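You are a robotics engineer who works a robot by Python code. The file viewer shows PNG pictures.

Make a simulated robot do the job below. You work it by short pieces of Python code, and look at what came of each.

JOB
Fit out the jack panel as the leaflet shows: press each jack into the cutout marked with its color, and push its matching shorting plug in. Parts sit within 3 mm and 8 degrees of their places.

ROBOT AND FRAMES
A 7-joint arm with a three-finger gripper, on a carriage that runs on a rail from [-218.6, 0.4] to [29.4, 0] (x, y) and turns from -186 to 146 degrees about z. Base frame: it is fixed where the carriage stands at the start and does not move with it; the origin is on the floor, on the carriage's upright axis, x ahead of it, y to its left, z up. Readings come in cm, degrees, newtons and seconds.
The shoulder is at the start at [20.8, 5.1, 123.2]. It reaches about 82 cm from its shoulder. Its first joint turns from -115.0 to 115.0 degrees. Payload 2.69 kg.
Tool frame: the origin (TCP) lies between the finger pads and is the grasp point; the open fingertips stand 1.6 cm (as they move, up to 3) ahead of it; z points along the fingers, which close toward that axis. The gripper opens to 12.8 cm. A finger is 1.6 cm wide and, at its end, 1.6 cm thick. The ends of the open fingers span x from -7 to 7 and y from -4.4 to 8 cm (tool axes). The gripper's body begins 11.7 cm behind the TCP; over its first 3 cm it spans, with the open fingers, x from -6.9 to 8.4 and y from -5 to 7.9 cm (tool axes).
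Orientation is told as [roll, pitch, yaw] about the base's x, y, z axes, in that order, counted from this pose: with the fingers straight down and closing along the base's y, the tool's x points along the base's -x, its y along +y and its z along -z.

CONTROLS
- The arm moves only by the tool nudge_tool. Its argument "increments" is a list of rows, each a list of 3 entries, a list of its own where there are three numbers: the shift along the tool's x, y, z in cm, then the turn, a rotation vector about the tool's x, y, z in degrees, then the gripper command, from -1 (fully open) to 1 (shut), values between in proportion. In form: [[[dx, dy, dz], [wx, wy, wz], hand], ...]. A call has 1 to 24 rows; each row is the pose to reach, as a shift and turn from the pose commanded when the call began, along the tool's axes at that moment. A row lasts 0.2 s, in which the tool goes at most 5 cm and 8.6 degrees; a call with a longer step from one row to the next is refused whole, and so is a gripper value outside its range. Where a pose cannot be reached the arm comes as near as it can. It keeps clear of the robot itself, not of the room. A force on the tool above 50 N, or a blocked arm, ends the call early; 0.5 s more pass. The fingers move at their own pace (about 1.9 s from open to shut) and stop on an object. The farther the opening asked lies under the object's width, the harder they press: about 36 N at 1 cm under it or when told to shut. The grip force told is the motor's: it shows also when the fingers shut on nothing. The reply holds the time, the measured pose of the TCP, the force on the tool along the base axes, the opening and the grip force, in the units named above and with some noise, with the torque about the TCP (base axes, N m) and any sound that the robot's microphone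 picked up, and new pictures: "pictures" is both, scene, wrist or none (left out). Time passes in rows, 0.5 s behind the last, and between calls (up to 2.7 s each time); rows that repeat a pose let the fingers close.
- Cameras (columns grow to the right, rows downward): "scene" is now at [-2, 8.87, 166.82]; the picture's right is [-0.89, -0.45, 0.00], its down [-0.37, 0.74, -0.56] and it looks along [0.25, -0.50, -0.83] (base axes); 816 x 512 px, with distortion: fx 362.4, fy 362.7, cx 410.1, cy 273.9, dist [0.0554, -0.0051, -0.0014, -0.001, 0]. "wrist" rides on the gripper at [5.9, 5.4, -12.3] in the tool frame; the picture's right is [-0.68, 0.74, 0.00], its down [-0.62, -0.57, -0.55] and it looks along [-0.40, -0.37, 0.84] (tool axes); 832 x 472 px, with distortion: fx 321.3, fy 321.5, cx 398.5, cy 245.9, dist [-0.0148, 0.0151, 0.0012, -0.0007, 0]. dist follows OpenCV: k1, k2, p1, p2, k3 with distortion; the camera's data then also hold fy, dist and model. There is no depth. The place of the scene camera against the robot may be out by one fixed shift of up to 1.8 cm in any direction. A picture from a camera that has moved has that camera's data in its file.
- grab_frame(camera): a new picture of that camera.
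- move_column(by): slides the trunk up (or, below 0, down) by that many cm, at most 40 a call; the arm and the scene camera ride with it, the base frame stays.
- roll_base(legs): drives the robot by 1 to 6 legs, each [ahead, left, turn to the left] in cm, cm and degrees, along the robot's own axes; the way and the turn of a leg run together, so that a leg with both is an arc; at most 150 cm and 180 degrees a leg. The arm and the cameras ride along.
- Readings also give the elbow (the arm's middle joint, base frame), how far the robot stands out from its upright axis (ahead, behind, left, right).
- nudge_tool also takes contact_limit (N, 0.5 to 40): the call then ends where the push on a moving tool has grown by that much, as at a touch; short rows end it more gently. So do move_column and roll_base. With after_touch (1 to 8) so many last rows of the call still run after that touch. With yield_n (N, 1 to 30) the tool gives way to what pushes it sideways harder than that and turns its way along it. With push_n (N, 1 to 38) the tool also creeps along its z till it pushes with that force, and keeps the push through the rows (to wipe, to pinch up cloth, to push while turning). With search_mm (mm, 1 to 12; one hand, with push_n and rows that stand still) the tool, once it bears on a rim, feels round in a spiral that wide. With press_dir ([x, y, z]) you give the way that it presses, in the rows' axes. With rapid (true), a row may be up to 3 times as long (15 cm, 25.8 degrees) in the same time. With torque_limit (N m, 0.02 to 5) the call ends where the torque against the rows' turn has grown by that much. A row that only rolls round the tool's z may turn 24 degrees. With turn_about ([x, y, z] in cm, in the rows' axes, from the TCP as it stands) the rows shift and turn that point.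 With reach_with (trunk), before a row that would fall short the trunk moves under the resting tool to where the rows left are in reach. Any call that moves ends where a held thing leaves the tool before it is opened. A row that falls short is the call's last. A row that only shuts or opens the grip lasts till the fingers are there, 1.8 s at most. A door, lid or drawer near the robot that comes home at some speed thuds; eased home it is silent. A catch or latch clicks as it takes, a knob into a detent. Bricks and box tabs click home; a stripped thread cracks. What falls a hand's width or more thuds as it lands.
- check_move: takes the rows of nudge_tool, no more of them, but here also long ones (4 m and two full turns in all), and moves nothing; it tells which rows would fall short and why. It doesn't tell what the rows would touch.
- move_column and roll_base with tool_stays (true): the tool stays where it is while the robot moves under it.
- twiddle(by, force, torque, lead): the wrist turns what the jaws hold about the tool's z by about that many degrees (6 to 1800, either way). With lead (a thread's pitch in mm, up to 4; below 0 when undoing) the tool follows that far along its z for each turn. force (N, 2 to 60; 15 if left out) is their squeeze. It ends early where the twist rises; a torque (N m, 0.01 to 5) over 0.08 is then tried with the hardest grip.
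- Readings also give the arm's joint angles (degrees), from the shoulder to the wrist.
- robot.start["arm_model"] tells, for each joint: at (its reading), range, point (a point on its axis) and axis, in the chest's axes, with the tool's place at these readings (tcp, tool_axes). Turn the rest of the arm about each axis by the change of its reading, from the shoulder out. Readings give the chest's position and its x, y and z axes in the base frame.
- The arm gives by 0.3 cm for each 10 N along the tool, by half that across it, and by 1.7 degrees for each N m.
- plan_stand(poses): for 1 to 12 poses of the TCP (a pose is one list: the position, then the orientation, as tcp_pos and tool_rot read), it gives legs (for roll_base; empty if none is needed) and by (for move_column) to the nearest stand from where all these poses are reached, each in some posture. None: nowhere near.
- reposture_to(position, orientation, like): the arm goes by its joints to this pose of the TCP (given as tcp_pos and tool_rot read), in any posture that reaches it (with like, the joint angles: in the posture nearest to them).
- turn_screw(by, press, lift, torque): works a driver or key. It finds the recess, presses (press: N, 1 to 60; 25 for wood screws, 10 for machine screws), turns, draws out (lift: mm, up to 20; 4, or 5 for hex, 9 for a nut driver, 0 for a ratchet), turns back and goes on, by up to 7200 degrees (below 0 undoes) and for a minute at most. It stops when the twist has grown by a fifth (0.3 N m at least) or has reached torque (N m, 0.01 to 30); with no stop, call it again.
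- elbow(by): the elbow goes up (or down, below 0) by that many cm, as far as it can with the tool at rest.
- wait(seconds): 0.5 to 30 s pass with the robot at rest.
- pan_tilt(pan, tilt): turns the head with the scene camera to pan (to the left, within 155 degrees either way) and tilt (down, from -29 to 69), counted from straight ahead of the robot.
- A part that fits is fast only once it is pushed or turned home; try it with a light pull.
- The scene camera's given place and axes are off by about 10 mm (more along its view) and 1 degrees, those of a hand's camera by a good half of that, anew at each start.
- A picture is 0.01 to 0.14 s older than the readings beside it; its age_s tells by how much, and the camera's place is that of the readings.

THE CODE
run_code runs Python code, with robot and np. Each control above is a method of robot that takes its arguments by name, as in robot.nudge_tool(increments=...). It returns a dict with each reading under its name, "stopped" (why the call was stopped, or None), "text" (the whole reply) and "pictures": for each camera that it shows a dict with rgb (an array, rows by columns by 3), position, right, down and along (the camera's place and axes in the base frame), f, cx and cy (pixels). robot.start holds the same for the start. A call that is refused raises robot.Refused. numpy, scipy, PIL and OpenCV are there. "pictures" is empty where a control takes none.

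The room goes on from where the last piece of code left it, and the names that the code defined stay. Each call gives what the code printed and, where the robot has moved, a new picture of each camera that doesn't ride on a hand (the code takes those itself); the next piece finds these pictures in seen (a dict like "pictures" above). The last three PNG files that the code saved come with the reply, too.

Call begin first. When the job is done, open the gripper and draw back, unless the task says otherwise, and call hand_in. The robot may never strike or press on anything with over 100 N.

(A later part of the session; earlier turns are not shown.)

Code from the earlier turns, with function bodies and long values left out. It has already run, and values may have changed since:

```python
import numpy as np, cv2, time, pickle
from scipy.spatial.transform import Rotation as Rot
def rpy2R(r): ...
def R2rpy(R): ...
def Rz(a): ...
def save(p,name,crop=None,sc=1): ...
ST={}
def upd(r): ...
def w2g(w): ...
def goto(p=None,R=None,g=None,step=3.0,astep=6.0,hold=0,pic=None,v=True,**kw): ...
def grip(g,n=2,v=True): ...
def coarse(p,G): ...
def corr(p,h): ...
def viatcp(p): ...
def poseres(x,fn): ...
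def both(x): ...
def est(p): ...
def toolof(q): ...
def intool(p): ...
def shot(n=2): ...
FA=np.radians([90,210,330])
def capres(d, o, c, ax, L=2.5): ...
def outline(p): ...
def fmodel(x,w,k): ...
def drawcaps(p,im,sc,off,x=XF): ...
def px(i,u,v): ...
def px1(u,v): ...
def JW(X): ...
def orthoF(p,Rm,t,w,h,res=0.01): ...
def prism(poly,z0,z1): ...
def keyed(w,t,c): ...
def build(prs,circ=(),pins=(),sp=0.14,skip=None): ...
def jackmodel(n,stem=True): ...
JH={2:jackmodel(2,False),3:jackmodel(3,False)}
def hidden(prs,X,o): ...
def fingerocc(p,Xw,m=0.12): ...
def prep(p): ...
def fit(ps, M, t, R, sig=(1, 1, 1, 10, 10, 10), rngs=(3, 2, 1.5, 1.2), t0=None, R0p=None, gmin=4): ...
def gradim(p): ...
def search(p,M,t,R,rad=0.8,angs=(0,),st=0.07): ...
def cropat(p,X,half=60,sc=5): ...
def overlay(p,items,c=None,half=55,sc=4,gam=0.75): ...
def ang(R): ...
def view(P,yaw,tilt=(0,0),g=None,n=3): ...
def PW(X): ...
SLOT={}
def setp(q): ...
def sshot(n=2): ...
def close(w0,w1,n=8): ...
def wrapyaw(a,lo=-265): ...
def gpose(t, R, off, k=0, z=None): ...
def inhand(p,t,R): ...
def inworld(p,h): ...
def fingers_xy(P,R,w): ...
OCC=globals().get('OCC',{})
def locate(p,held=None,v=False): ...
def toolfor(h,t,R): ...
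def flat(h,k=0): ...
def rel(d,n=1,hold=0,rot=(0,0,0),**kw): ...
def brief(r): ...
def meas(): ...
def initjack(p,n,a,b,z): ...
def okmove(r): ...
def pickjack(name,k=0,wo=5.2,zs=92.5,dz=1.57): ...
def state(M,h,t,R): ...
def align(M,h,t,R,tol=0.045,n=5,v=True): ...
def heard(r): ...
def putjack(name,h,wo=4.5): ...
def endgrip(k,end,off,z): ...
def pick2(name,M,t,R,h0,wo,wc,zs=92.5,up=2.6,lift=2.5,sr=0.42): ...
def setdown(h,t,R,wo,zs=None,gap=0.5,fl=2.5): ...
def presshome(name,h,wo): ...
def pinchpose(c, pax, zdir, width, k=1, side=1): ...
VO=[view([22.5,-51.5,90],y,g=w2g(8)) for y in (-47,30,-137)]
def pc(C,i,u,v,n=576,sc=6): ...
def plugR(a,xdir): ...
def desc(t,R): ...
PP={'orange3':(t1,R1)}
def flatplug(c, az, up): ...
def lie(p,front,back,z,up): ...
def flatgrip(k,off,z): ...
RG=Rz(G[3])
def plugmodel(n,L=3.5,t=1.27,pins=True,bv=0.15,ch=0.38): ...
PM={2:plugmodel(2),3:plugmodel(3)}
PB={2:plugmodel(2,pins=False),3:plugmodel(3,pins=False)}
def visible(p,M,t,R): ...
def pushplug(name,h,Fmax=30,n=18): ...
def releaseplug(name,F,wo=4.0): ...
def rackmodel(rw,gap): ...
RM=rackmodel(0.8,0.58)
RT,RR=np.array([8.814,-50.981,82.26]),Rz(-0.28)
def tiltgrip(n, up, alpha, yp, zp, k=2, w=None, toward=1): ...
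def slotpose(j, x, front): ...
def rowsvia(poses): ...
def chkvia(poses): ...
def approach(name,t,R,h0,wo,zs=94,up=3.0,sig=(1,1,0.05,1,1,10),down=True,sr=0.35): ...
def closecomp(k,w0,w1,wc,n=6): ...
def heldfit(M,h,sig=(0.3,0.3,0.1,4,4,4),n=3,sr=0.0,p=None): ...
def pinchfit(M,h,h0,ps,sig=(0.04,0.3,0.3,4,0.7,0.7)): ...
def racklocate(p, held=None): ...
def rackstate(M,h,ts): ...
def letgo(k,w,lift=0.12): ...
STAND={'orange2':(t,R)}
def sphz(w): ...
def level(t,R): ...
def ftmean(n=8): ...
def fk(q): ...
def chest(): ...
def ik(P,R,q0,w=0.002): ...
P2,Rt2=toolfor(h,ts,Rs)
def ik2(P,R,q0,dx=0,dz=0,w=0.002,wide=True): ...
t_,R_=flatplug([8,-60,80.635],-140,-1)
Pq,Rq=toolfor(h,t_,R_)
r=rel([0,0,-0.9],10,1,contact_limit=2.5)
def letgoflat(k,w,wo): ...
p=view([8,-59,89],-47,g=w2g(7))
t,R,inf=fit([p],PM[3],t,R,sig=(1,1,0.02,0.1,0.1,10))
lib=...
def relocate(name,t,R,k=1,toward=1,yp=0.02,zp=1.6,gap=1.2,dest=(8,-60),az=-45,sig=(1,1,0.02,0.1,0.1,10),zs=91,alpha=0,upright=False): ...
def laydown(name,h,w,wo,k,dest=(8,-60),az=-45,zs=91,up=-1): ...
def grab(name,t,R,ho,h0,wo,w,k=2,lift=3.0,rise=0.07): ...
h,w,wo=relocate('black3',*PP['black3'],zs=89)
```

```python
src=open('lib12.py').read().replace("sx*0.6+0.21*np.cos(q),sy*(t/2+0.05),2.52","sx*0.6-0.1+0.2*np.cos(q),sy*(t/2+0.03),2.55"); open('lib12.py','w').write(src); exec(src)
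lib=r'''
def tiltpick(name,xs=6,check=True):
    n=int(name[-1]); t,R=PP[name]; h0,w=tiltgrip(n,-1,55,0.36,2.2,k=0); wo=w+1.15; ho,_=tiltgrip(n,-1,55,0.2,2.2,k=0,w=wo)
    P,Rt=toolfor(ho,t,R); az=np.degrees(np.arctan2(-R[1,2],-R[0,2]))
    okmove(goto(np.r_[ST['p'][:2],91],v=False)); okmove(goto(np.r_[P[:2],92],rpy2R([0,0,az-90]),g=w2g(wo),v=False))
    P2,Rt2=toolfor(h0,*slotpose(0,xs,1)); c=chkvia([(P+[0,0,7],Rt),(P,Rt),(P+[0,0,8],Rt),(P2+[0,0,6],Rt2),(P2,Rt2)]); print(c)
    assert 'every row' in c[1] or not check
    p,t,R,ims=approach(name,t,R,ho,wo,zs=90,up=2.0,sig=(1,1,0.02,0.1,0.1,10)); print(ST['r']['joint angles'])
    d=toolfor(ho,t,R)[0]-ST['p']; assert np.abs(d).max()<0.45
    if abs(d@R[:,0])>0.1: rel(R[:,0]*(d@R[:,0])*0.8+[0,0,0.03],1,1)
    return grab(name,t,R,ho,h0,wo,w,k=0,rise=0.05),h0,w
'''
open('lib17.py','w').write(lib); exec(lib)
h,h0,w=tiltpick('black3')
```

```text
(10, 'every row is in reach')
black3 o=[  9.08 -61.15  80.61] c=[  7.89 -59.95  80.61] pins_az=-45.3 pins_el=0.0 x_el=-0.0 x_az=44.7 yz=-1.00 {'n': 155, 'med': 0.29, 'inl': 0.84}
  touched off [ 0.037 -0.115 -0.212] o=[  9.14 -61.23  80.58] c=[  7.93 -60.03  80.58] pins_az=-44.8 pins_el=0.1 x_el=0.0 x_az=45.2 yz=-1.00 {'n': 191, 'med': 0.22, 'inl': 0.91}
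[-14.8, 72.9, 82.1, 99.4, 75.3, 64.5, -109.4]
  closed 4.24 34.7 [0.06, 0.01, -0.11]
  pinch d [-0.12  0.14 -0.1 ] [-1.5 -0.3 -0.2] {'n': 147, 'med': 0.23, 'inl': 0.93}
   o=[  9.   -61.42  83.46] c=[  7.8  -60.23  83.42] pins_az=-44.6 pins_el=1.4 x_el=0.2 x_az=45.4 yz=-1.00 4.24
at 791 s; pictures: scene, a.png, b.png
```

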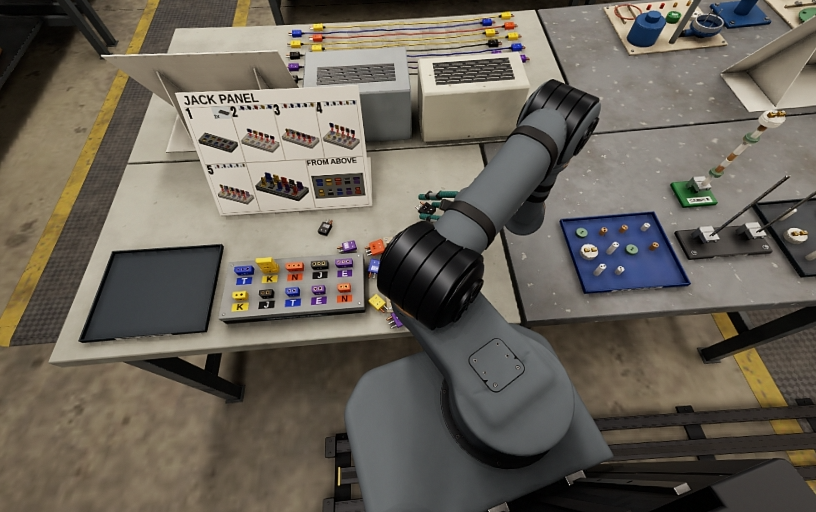

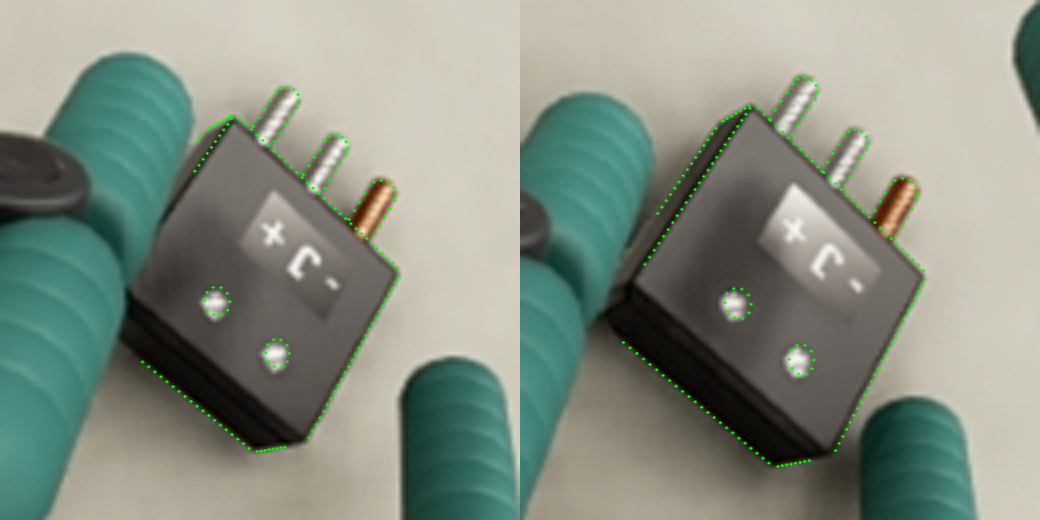

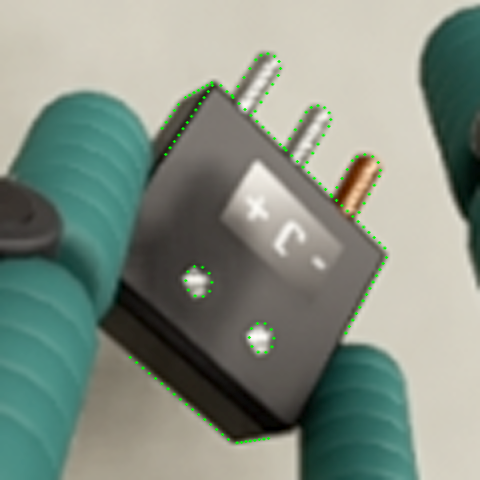

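```python
lib=r'''
def rackstate(M,h,ts):
    p=setp(racklocate(shot(2),(M,h))); t,R=inworld(p,h); return p,t-1.4*R[:,2]+[0,0,1.4]-ts,t,R
def letgo(k,w,lift=0.1):
    u=np.array([np.cos(FA[k]),np.sin(FA[k]),0]); up=ST['R'].T@np.array([0,0,lift])
    rows=[[up.tolist(),[0,0,0],w2g(w-0.5)],[up.tolist(),[0,0,0],w2g(w+0.4)],[up.tolist(),[0,0,0],w2g(w+0.4)],[(up-0.25*u).tolist(),[0,0,0],w2g(w+0.4)],[(up-0.35*u).tolist(),[0,0,0],w2g(w+1.1)],[(up-0.35*u).tolist(),[0,0,0],w2g(w+1.1)]]
    ST['g']=w2g(w+1.1); r=upd(robot.nudge_tool(increments=rows))
    okmove(rel(-ST['R'][:,2]*2.0+[0,0,1.5],5,1,contact_limit=4))
def stand(name,h,h0,w,xs=6,k=0):
    n=int(name[-1]); M=PM[n]; h0=(h0[0]+h0[1]@np.array([-0.12,0,0]),h0[1])
    ts,Rs=slotpose(0,xs,1); P2,Rt2=toolfor(h,ts,Rs)
    okmove(goto(ST['p']+[0,0,5],v=False)); okmove(goto(P2+[0,0,6],Rt2,astep=4,v=False)); print(ST['r']['joint angles'])
    okmove(goto(P2+[0,0,2.2],Rt2,step=1,hold=2,v=False)); p=setp(racklocate(shot(3),(M,h)))
    h,inf=pinchfit(M,h,h0,[p]); t,R=inworld(p,h); print('  ',desc(t,R),p['loc']); i1=overlay(p,[(M,t,R),(RM,RT,RR)],c=t+[0,0,0.8],half=65,sc=4); save(i1,'a.png')
    assert inf['inl']>0.55 and R[2,2]>0.997
    P2,Rt2=toolfor(h,ts,Rs); okmove(goto(P2+[0,0,1.8],Rt2,step=0.4,hold=1,v=False))
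    for i in range(3):
        p,e,t,R=rackstate(M,h,ts)
        if abs(e[1])<0.05 or i==2: break
        rel([0,-e[1]*0.7,0],1,1)
    r=rel([0,0,-e[2]-0.25],20,1,contact_limit=3); p,e2,t,R=rackstate(M,h,ts); print('  slot',e,e2,bool(r['stopped']))
    if e2[2]>0.4:
        save(overlay(p,[(M,t,R),(RM,RT,RR)],c=t,half=65,sc=5),'b.png'); raise RuntimeError('not in slot')
    letgo(k,w); p=setp(racklocate(shot(3))); t,R,inf=fit([p],PB[n],np.r_[t[0],ts[1:]],Rs,sig=(0.5,0.1,0.03,2,2,4)); print('  stands',desc(t,R),inf); STAND[name]=(t,R)
    save(np.hstack([i1,overlay(p,[(PB[n],t,R)],c=t+[0,0,1.5],half=65,sc=4)]),'a.png')
    okmove(goto(ST['p']+[0,0,5],v=False)); okmove(goto([t[0],t[1]-1,95],rpy2R([0,0,-150]),astep=4,v=False))
'''
open('lib18.py','w').write(lib); exec(lib)
stand('black3',h,h0,w); print(ST['r']['joint angles'])
```

```text
[13.1, 0.4, 77.8, 49.9, -34.2, 108.1, 56.6]
  pinch d [-0.01  0.23 -0.12] [-1.4 -0.3  0.2] {'n': 150, 'med': 0.25, 'inl': 0.89}
   o=[  6.11 -50.83  84.65] c=[  6.11 -50.84  86.35] pins_az=112.9 pins_el=-89.7 x_el=-0.1 x_az=0.3 yz=0.01 {'n': 421, 'med': 0.23, 'inl': 0.97, 'd': [0.0, 0.0, -0.03]}
  slot [-0.123 -0.026  1.791] [-0.065  0.135 -0.057] True
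  stands o=[  6.01 -50.85  82.23] c=[  6.03 -50.92  83.92] pins_az=104.1 pins_el=-87.3 x_el=-0.7 x_az=-0.4 yz=0.05 {'n': 173, 'med': 0.17, 'inl': 0.87}
[9.1, 6.1, 36.3, 125.4, -5.5, 21.3, 54.1]
at 819 s; pictures: scene, a.png
```

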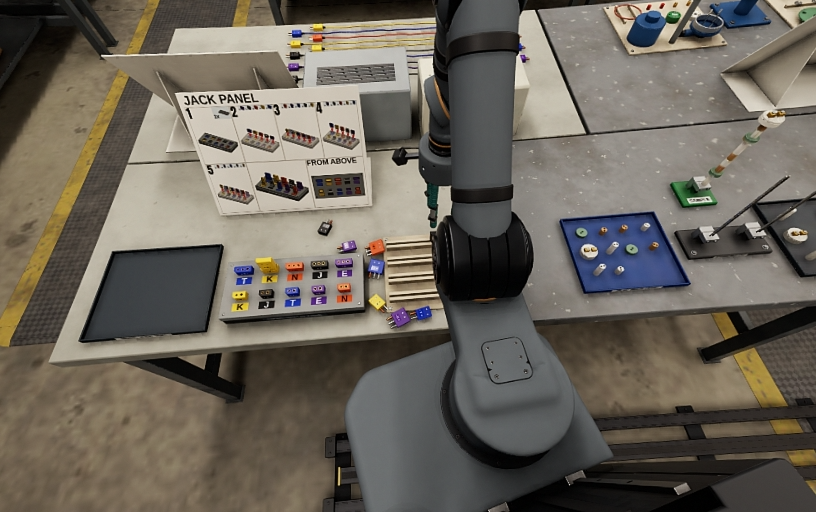

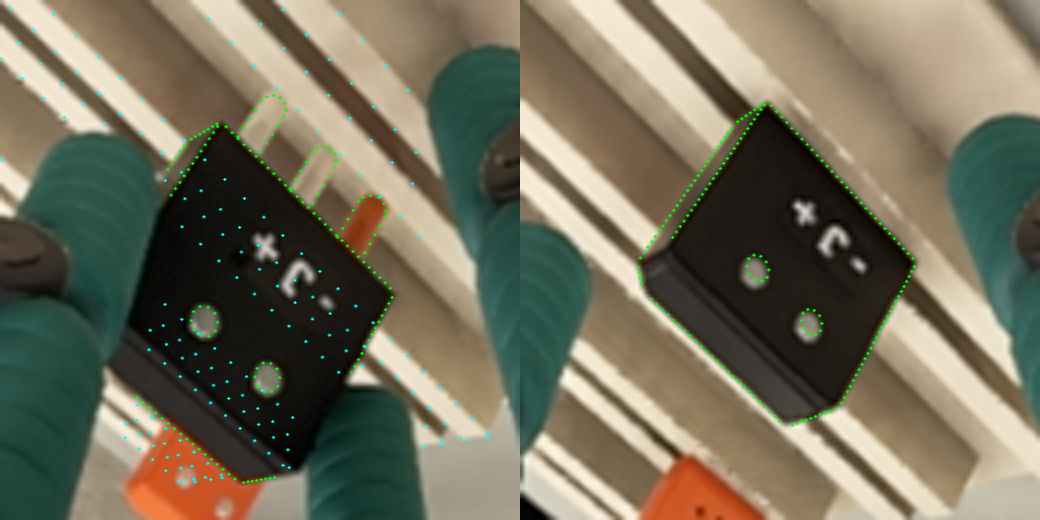

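```python
lib=r'''
def flatgrip(k,off,z):
    return np.r_[off*np.cos(FA[k]),off*np.sin(FA[k]),z],rpy2R([0,0,[0,120,-120][k]])
def takestanding(name,k=2,end=1):
    n=int(name[-1]); t,R=STAND[name]; t=np.r_[t[:2],82.27]; R=Rz(ang(R))
    h0=flatgrip(k,0.44,3.85) if n==3 else endgrip(k,end,0.44,3.85)
    return pick2(name,PB[n],t,R,h0,4.5 if n==3 else 3.6,1.0 if n==3 else 0.5,zs=96,up=3.6,lift=3.0)
def insertplug(name,h,wo=4.0):
    n=int(name[-1]); M=PM[n]; seat=SLOT[name]+[0,0,1.55]
    P,Rt=toolfor(h,seat+[0,0,2.3],RG); okmove(goto(np.r_[P[:2],96],Rt,v=False)); okmove(goto(P,Rt,step=1,hold=2,v=False))
    p=setp(locate(shot(3),(M,h))); t,R,inf=fit([p],PB[n],*inworld(p,h),sig=(1,1,0.02,0.2,0.2,10)); h2=flat(inhand(p,t,R)); print('  refit',h2[0]-h[0],round(R2rpy(h2[1])[2],1),inf)
    if inf['inl']>0.7 and np.abs(h2[0]-h[0]).max()<0.12: h=((h[0]+h2[0])/2,h2[1])
    p,e=align(M,h,seat+[0,0,1.75],RG,v=False); print('  aligned',e,p['loc']['n'])
    r=rel([0,0,-0.9],9,2,contact_limit=8); p,e=state(M,h,seat,RG); print('  in',e[:3],r.get('mean force'),bool(r['stopped']))
    ST['h']=h
    if e[2]>1.17:
        save(overlay(p,[(M,*inworld(p,h))],c=seat+[0,0,2],half=80,sc=4),'b.png'); raise RuntimeError('on the rim')
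    finishplug(name,h,wo)
def finishplug(name,h,wo=4.0):
    n=int(name[-1]); M=PM[n]; seat=SLOT[name]+[0,0,1.55]; F=np.zeros(3); last=9; snd=[]; log=[]
    for i in range(18):
        lat=np.clip(F[:2]*0.008*(np.abs(F[:2])>1.5),-0.04,0.04)
        r=rel([lat[0],lat[1],-0.3 if (F[2]<15 and last>0.3) else -0.2],2,2,contact_limit=25); snd+=heard(r); p,e=state(M,h,seat,RG); F=np.array(r.get('mean force',r['ft_force']))
        log.append('%.2f/%.0fN%s'%(e[2],F[2],'*snap' if heard(r) else ''))
        if r['stopped'] or F[2]>28 or (F[2]>20 and e[2]<0.2 and last-e[2]<0.015): break
        last=e[2]
    print('  push',' '.join(log),F)
    rel([0,0,F[2]*0.03],3,1); assert e[2]<0.25
    grip(w2g(wo),2,v=False); okmove(rel([0,0,4],4,1)); p=setp(locate(shot(2)))
    t,R,inf=fit([p],PB[n],seat-[0,0,0.05],RG,sig=(1,1,1,1,1,10)); print('  plug',t-seat,round(ang(R),1),inf,snd); save(overlay(p,[(PB[n],t,R)],c=seat+[0,0,2],half=60,sc=4),'b.png')
    OCC['p_'+name]=(PB[n],seat,RG); okmove(goto(np.r_[ST['p'][:2],97],v=False))
'''
open('lib19.py','w').write(lib); exec(lib)
STAND['black3']=(np.r_[6.03,-50.97,82.26],Rz(-0.3))
h=takestanding('black3'); insertplug('black3',h)
```

```text
black3 [  6.032 -51.067  82.262] -0.6 {'n': 144, 'med': 0.18, 'inl': 0.89}
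  off [ 0.073  0.01  -0.036]
  closed 1.99 34.0
  inhand [0.445 0.324 3.886] [   0.053   -0.013 -130.893] {'n': 59, 'med': 0.11, 'inl': 0.8} 2.02
  refit [ 0.063 -0.028 -0.   ] -128.0 {'n': 51, 'med': 0.07, 'inl': 0.82}
  aligned [ 0.126 -0.161  0.914 -0.602 -0.736 -0.088] 103
  in [ 0.27  -0.343  2.697] None True
Traceback (most recent call last):
  File "code77", line 36, in <module>
    h=takestanding('black3'); insertplug('black3',h)
                              ~~~~~~~~~~^^^^^^^^^^^^
RuntimeError: on the rim
at 837 s; hardest force stop 58 N; pictures: scene, a.png, b.png
```

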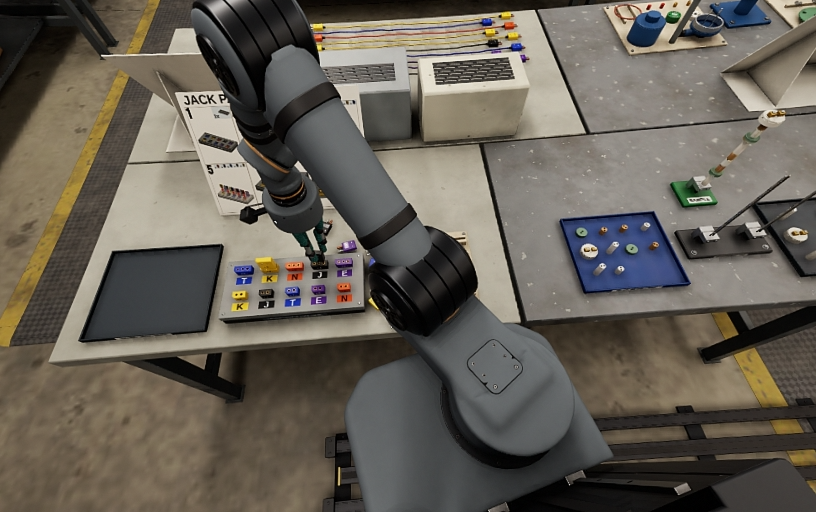

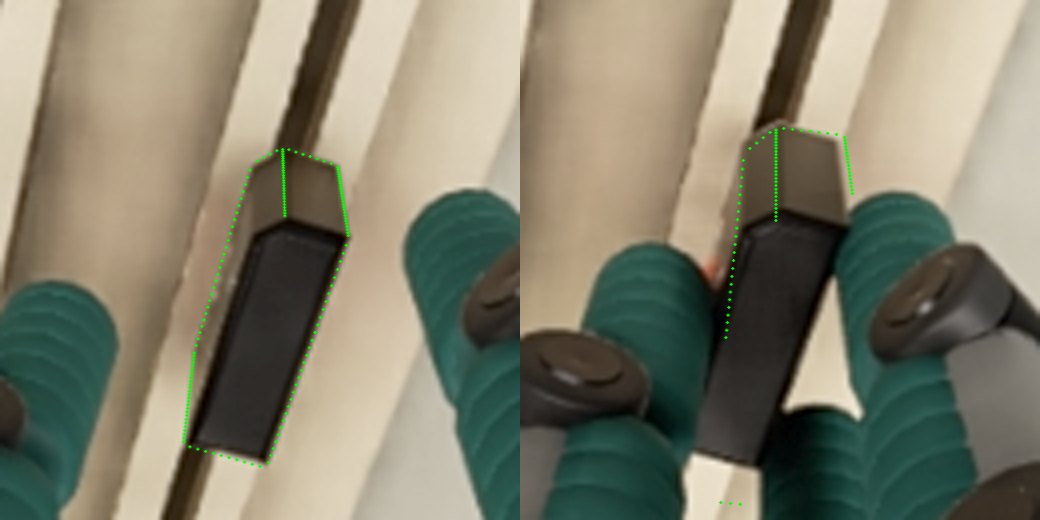

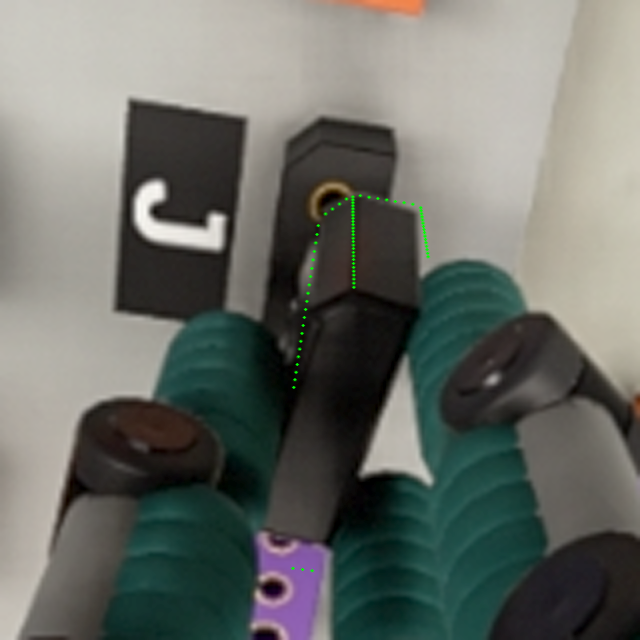

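```python
print(brief(ST['r'])); name='black3'; seat=SLOT[name]+[0,0,1.55]; M=PM[3]
r=rel([0,0,2.0],4,2); print(brief(r))
okmove(goto(ST['p']+[3,4,1],step=1.5,hold=2,v=False)); p=setp(locate(shot(4)))
res=[]
for dz in (0.8,1.0,1.2,1.4,1.6,1.8):
    hh=(np.array([0.38,-0.22,3.88+dz]),rpy2R([0,0,-120])); t,R,s_=search(p,PB[3],*inworld(p,hh),rad=0.56,angs=range(-9,10,3))
    t,R,inf=fit([p],PB[3],t,R,sig=(1,1,0.3,3,3,10)); h2=inhand(p,t,R); print(dz,round(s_,2),h2[0],R2rpy(h2[1]),inf); res.append((s_,t,R))
_,t,R=max(res,key=lambda a:a[0])
im,off=cropat(p,t+[0,0,2],62,7); save(np.hstack([im,overlay(p,[(M,t,R)],c=t+[0,0,2],half=62,sc=7)]),'a.png')
```

```text
t=837.5 p=[35.57, -45.26, 92.23] rot=[0.9, 0.0, -128.2] F=[-0.9, 0.1, 6.1] T=[-0.05, -0.05, 0.01] w=2.0 gf=35.5 | stops so far: 2, the hardest at 58 N | stopped in row 4: the force on the tool passed its limit at 51 N (the readings are from after the stop); the commanded pose is now the measured one
t=838.7 p=[35.56, -45.42, 93.79] rot=[0.7, -0.1, -128.3] F=[0.16, 0.15, 0.35] T=[0.0, 0.0, 0.0] w=2.0 gf=36.3 | stops so far: 2, the hardest at 58 N
0.8 4.18 [ 0.361 -0.067  5.036] [   2.101    0.955 -120.838] {'n': 85, 'med': 0.16, 'inl': 0.95}
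1.0 4.21 [ 0.349 -0.076  5.093] [   2.026    0.58  -120.798] {'n': 85, 'med': 0.16, 'inl': 0.96}
1.2 4.29 [ 0.338 -0.085  5.151] [   1.927    0.158 -120.761] {'n': 86, 'med': 0.16, 'inl': 0.97}
1.4 4.36 [ 0.327 -0.093  5.208] [   1.86    -0.235 -120.717] {'n': 86, 'med': 0.15, 'inl': 0.95}
1.6 4.37 [ 0.313 -0.102  5.274] [   1.792   -0.73  -120.672] {'n': 86, 'med': 0.13, 'inl': 0.93}
1.8 4.38 [ 0.298 -0.111  5.346] [   1.713   -1.271 -120.664] {'n': 86, 'med': 0.14, 'inl': 0.94}
at 840 s; pictures: scene, a.png
```

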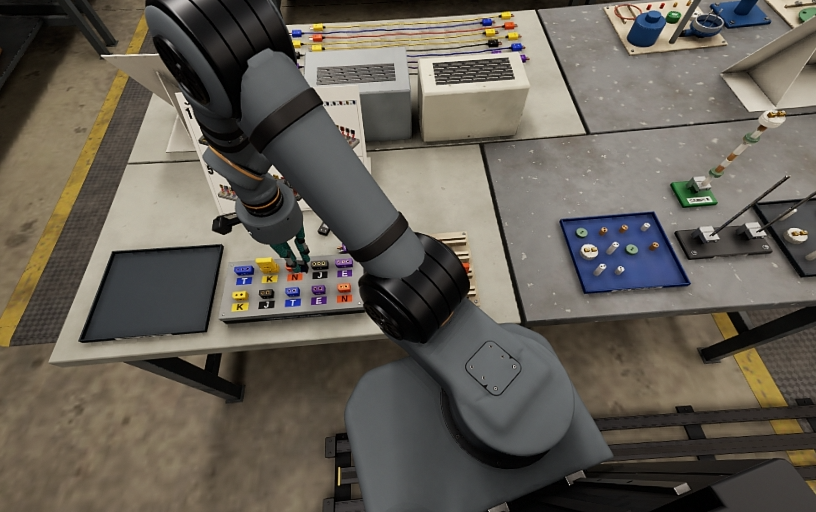

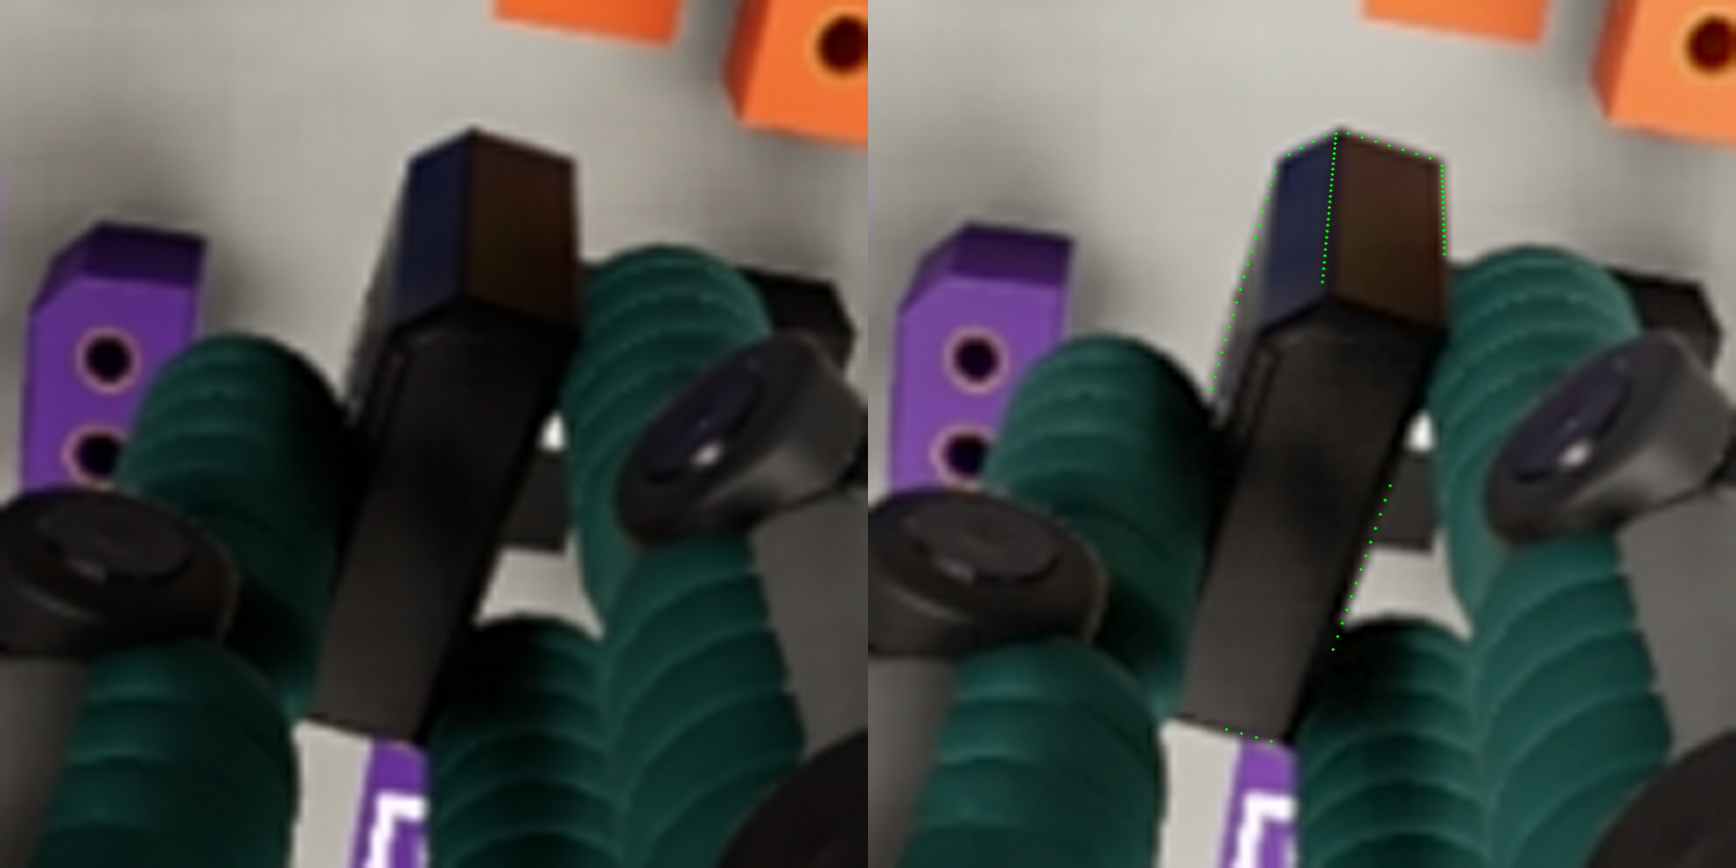

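```python
lib=r'''
def align(M,h,t,R,tol=0.045,n=5,v=True):
    for i in range(n):
        p,e=state(M,h,t,R)
        if v: print('  err',e,p['loc']['n'],p['loc']['med'])
        if np.abs(e[:2]).max()<tol and abs(e[2])<0.15 and np.abs(e[3:]).max()<0.5 or i==n-1: break
        d=-e[:3]*np.where(np.abs(e[:3])>0.15,0.85,0.6); ro=-e[3:]*np.where(np.abs(e[3:])>0.3,0.7,0)
        d=d-np.cross(np.radians(ro),inworld(p,h)[0]-ST['p'])
        okmove(rel(d,max(1,int(np.linalg.norm(d)/0.15)),1,rot=ro,contact_limit=4))
    return p,e
'''
open('lib20.py','w').write(lib); exec(lib)
t,R=inworld(p,(np.array([0.345,-0.08,5.12]),rpy2R([2,0.3,-120.8]))); t,R,inf=fit([p],PB[3],t,R,sig=(1,1,0.02,3,1,10)); h=inhand(p,t,R); print(h[0],R2rpy(h[1]),inf)
P,Rt=toolfor(h,seat+[0,0,2.5],RG); okmove(goto(np.r_[P[:2],ST['p'][2]],Rt,step=1.5,v=False)); okmove(goto(P,Rt,step=0.4,hold=2,v=False,contact_limit=4))
p,e=align(M,h,seat+[0,0,1.8],RG)
for i in range(5):
    r=rel([0,0,-0.22],3,2,contact_limit=6); p,e=state(M,h,seat,RG); print(e[:3],r.get('mean force'),r['ft_torque'],bool(r['stopped']))
    if r['stopped'] or r['mean force'][2]>6: break
save(overlay(p,[(PB[3],*inworld(p,h))],c=seat+[0,0,2],half=65,sc=5),'a.png')
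```

```text
[ 0.343 -0.079  5.121] [   2.013    0.378 -120.786] {'n': 86, 'med': 0.16, 'inl': 0.95}
  err [ 0.004 -0.006  0.663 -0.035  0.327 -0.068] 103 0.06
  err [-0.005 -0.081  0.119  0.193  0.129 -0.014] 101 0.06
  err [-0.036  0.006  0.117  0.155  0.133 -0.046] 101 0.06
[-0.014  0.015  1.677] [-0.02, -0.06, -0.07] [-0.03, -0.01, -0.01] False
[-0.048  0.008  1.469] [-0.82, -0.11, 0.26] [-0.04, 0.03, -0.01] False
[-0.148 -0.045  1.334] [-1.15, -0.35, 3.29] [-0.02, 0.09, 0.0] False
[-0.166 -0.065  1.094] [-3.74, -1.92, 4.16] [-0.12, 0.22, 0.08] False
[-0.172 -0.071  0.962] [-3.53, -0.68, 4.85] [-0.01, 0.2, 0.05] False
at 851 s; pictures: scene, a.png
```

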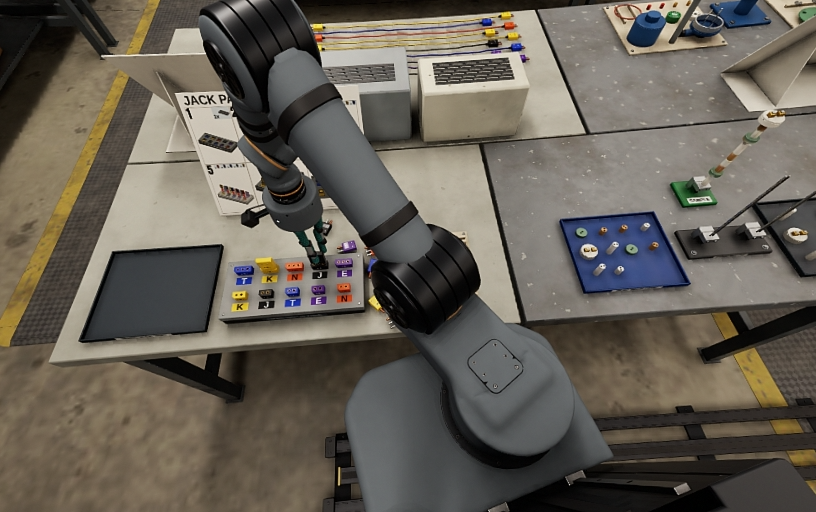

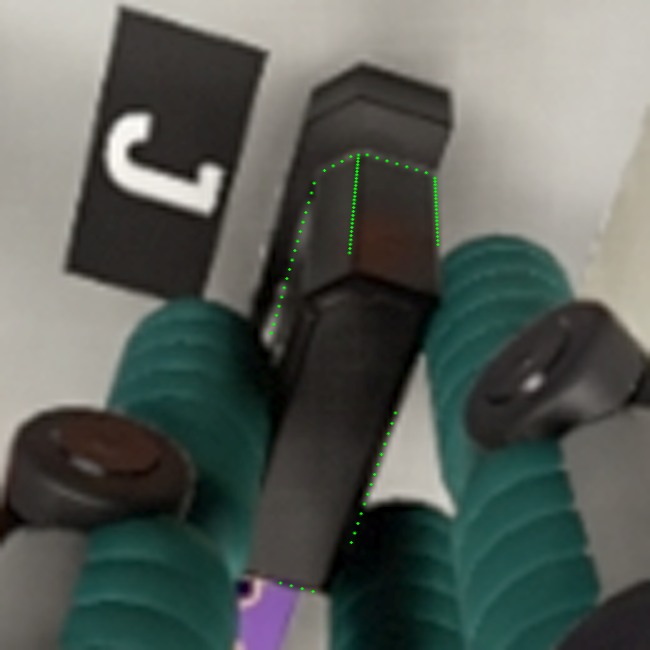

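```python
rel([-0.05,-0.02,0],1,0); finishplug(name,h)
p=view([21,-48,95],-80,g=w2g(10)); save(p,'a.png',sc=1.8)
```

```text
push 0.66/4N 0.56/8N 0.42/13N 0.11/13N 0.05/15N*snap 0.02/20N 0.02/25N [-1.15  1.   24.9 ]
  plug [0.239 0.045 0.646] 0.2 {'n': 132, 'med': 0.26, 'inl': 0.75} ['heard: snap']
at 865 s; pictures: scene, b.png, a.png
```

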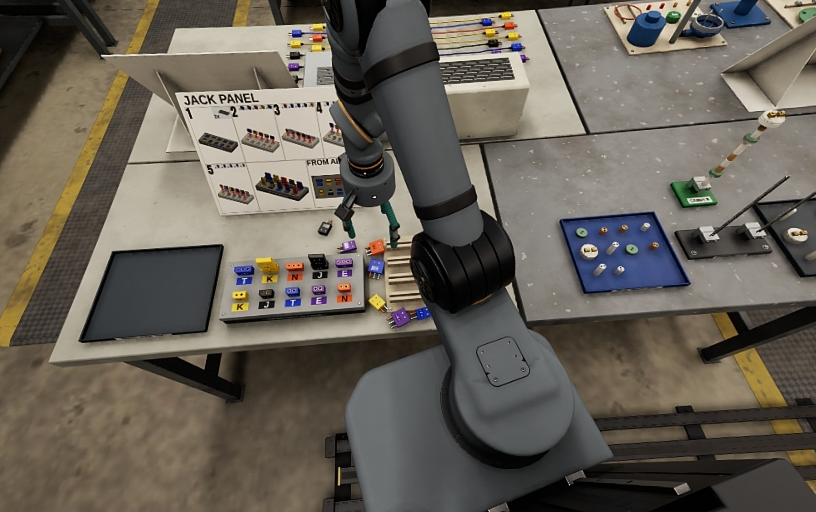

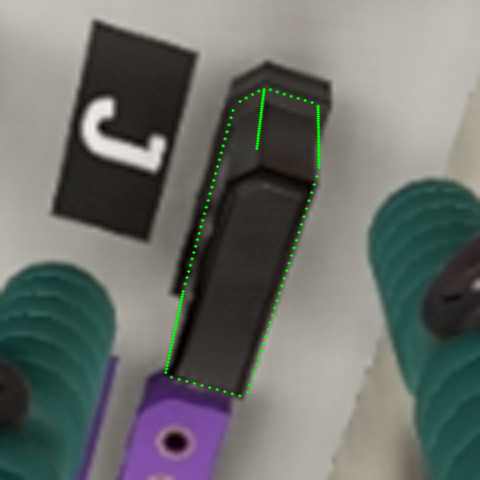

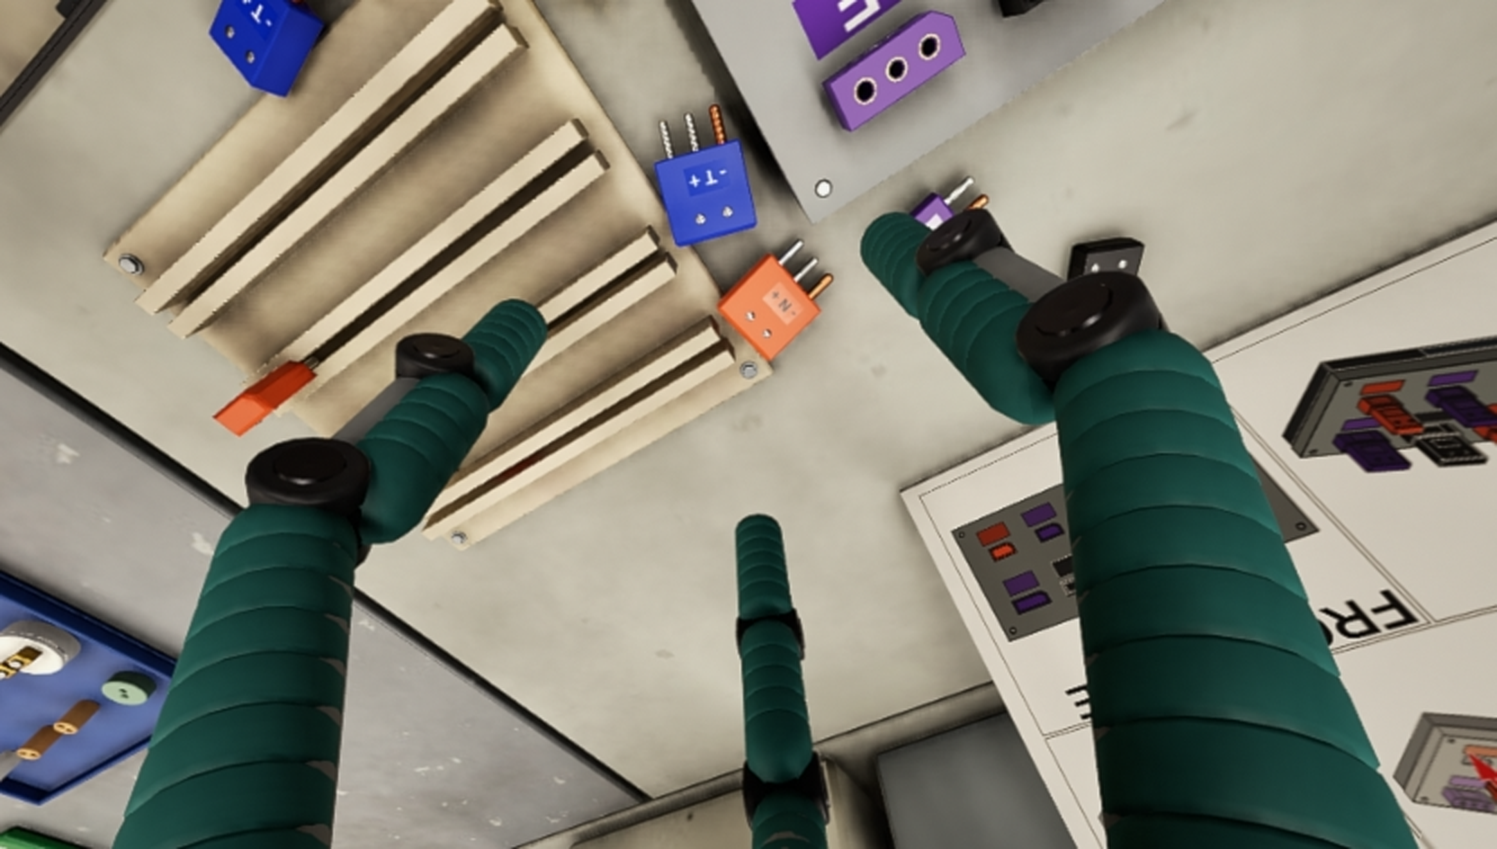

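```python
p1=view([5,-54,90],-47,g=w2g(10)); i1=cropat(p1,[5,-51,82],70,4)[0]
p2=view([5,-51,90],-137); i2=cropat(p2,[5,-51,82],70,4)[0]
okmove(goto([20,-50,98],rpy2R([0,0,-60]),v=False))
p3=view([38,-47,96],-47,tilt=(-22,0)); p3=locate(p3,v=True)
i3=overlay(p3,[(PB[3],SLOT['black3']+[0,0,1.5],RG),(JH[3],SLOT['black3']+[0,0,1.5],RG)],c=SLOT['black3']+[0,0,2.5],half=46,sc=6)
save(np.hstack([i1,i2,np.pad(i3,((0,8),(0,0),(0,0)))]),'a.png'); save(p3,'b.png',sc=1.6)
okmove(goto([30,-48,98],rpy2R([0,0,-47]),v=False))
```

```text
{'n': 75, 'med': 0.07, 'd': [-0.07, -0.01, -0.0, -0.0, 0.04, -0.02]}
at 878 s; pictures: scene, a.png, b.png
```

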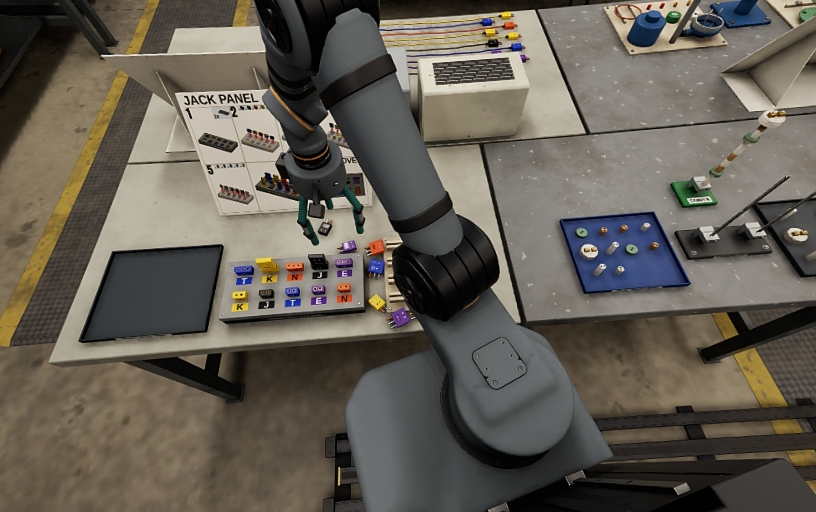

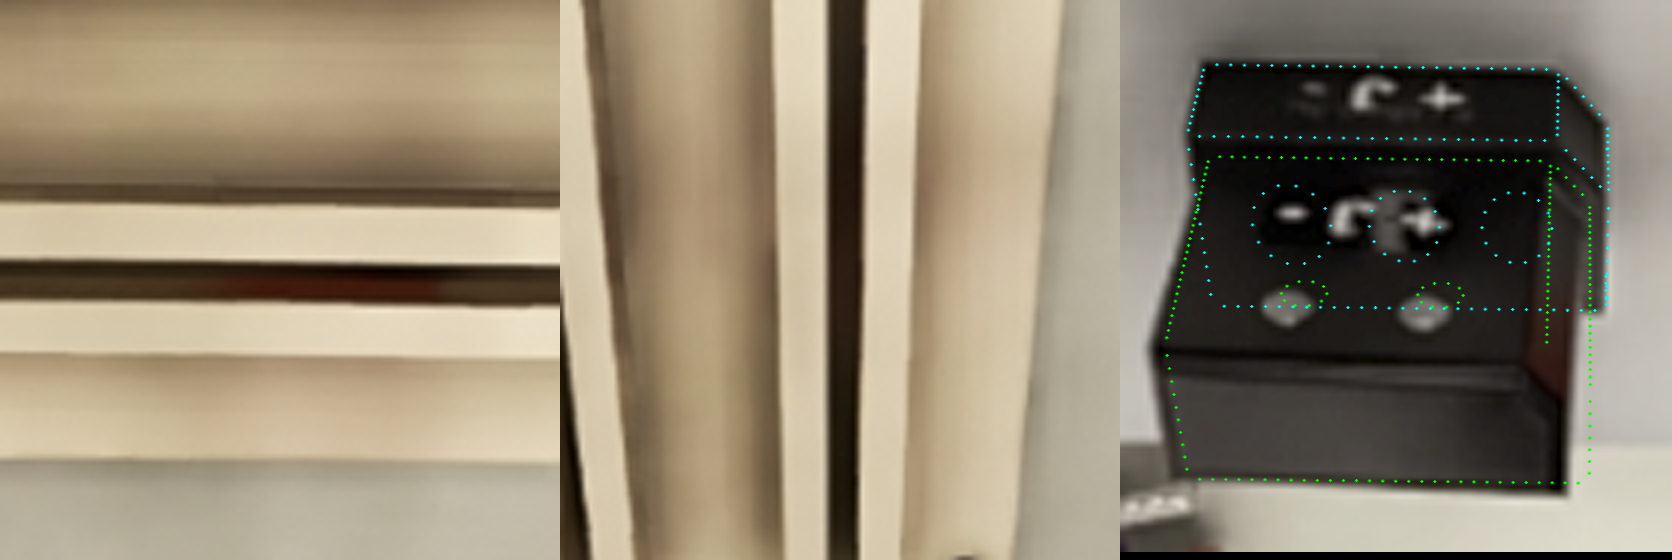

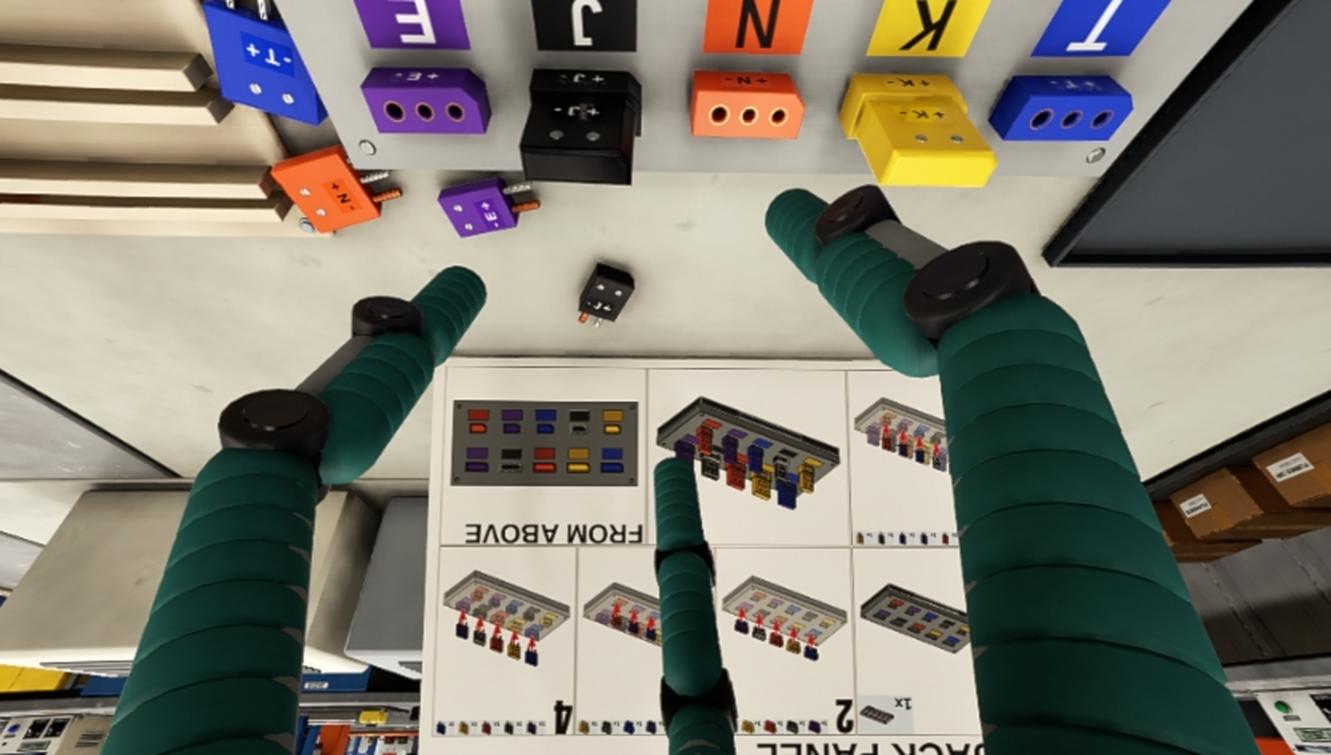

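```python
okmove(goto([22,-45,95],rpy2R([0,0,-47]),g=w2g(9),v=False))
VBl=[view([22,-45,91.5],y) for y in (-47,-137,-215)]
VYe=[view([21,-34,91.5],y) for y in (-215,-137,-47)]; print(ST['r']['joint angles'])
VPu=[view([14.5,-31,90],y) for y in (-47,-137,-215)]; print(ST['r']['joint angles'])
ims=[]
for k,ps in (('orange3',VO+VBl[:1]),('blue3',VBl+VO[:1]),('yellow2',VYe+VPu[:2]),('purple3',VPu+VYe[:2]),('blue2',VPu)):
    M=PM[int(k[-1])]; t,R=PP[k]
    for i in range(2): t,R,inf=fit(ps,M,t,R,sig=(1,1,1,10,10,10),rngs=(4,3,2,1.5))
    PP[k]=(t,R); V=np.array([[sx*M['w']/2,sy*0.635,z] for z in (0,3.4) for sx in (-1,1) for sy in (1,)])@R.T+t
    print(k,desc(t,R),inf,'low corners z',V[:,2].round(2))
    ims.append(np.vstack([overlay(p,[(M,t,R)],c=t+R[:,2],half=42,sc=4) for p in ps[:2]]))
save(np.hstack(ims),'a.png')
```

```text
[-49.3, 57.8, 38.7, 147.7, 4.6, -7.5, -37.3]
[-63.8, 93.3, 42.3, 144.4, -0.2, -7.8, 114.3]
orange3 o=[ 23.48 -50.75  80.46] c=[ 21.84 -51.05  80.8 ] pins_az=10.3 pins_el=-11.7 x_el=-1.2 x_az=100.6 yz=-0.98 {'n': 837, 'med': 0.36, 'inl': 0.68} low corners z [79.87 79.8  80.56 80.49]
blue3 o=[ 22.73 -43.66  80.5 ] c=[ 22.19 -45.25  80.75] pins_az=71.3 pins_el=-8.5 x_el=-1.1 x_az=161.5 yz=-0.99 {'n': 806, 'med': 0.48, 'inl': 0.58} low corners z [79.91 79.83 80.41 80.34]
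yellow2 o=[ 21.32 -34.05  80.67] c=[ 22.42 -35.35  80.63] pins_az=130.3 pins_el=1.5 x_el=3.1 x_az=-139.6 yz=-1.00 {'n': 837, 'med': 0.51, 'inl': 0.57} low corners z [79.97 80.11 79.88 80.02]
purple3 o=[ 18.58 -30.15  80.73] c=[ 17.02 -30.81  80.89] pins_az=23.0 pins_el=-5.4 x_el=-7.7 x_az=113.7 yz=-0.99 {'n': 1091, 'med': 0.54, 'inl': 0.54} low corners z [80.35 79.86 80.67 80.18]
blue2 o=[ 13.13 -31.18  80.74] c=[ 11.46 -31.52  80.8 ] pins_az=11.2 pins_el=-1.9 x_el=-24.6 x_az=102.1 yz=-0.91 {'n': 543, 'med': 0.44, 'inl': 0.59} low corners z [80.69 79.64 80.8  79.75]
at 906 s; pictures: scene, a.png
```

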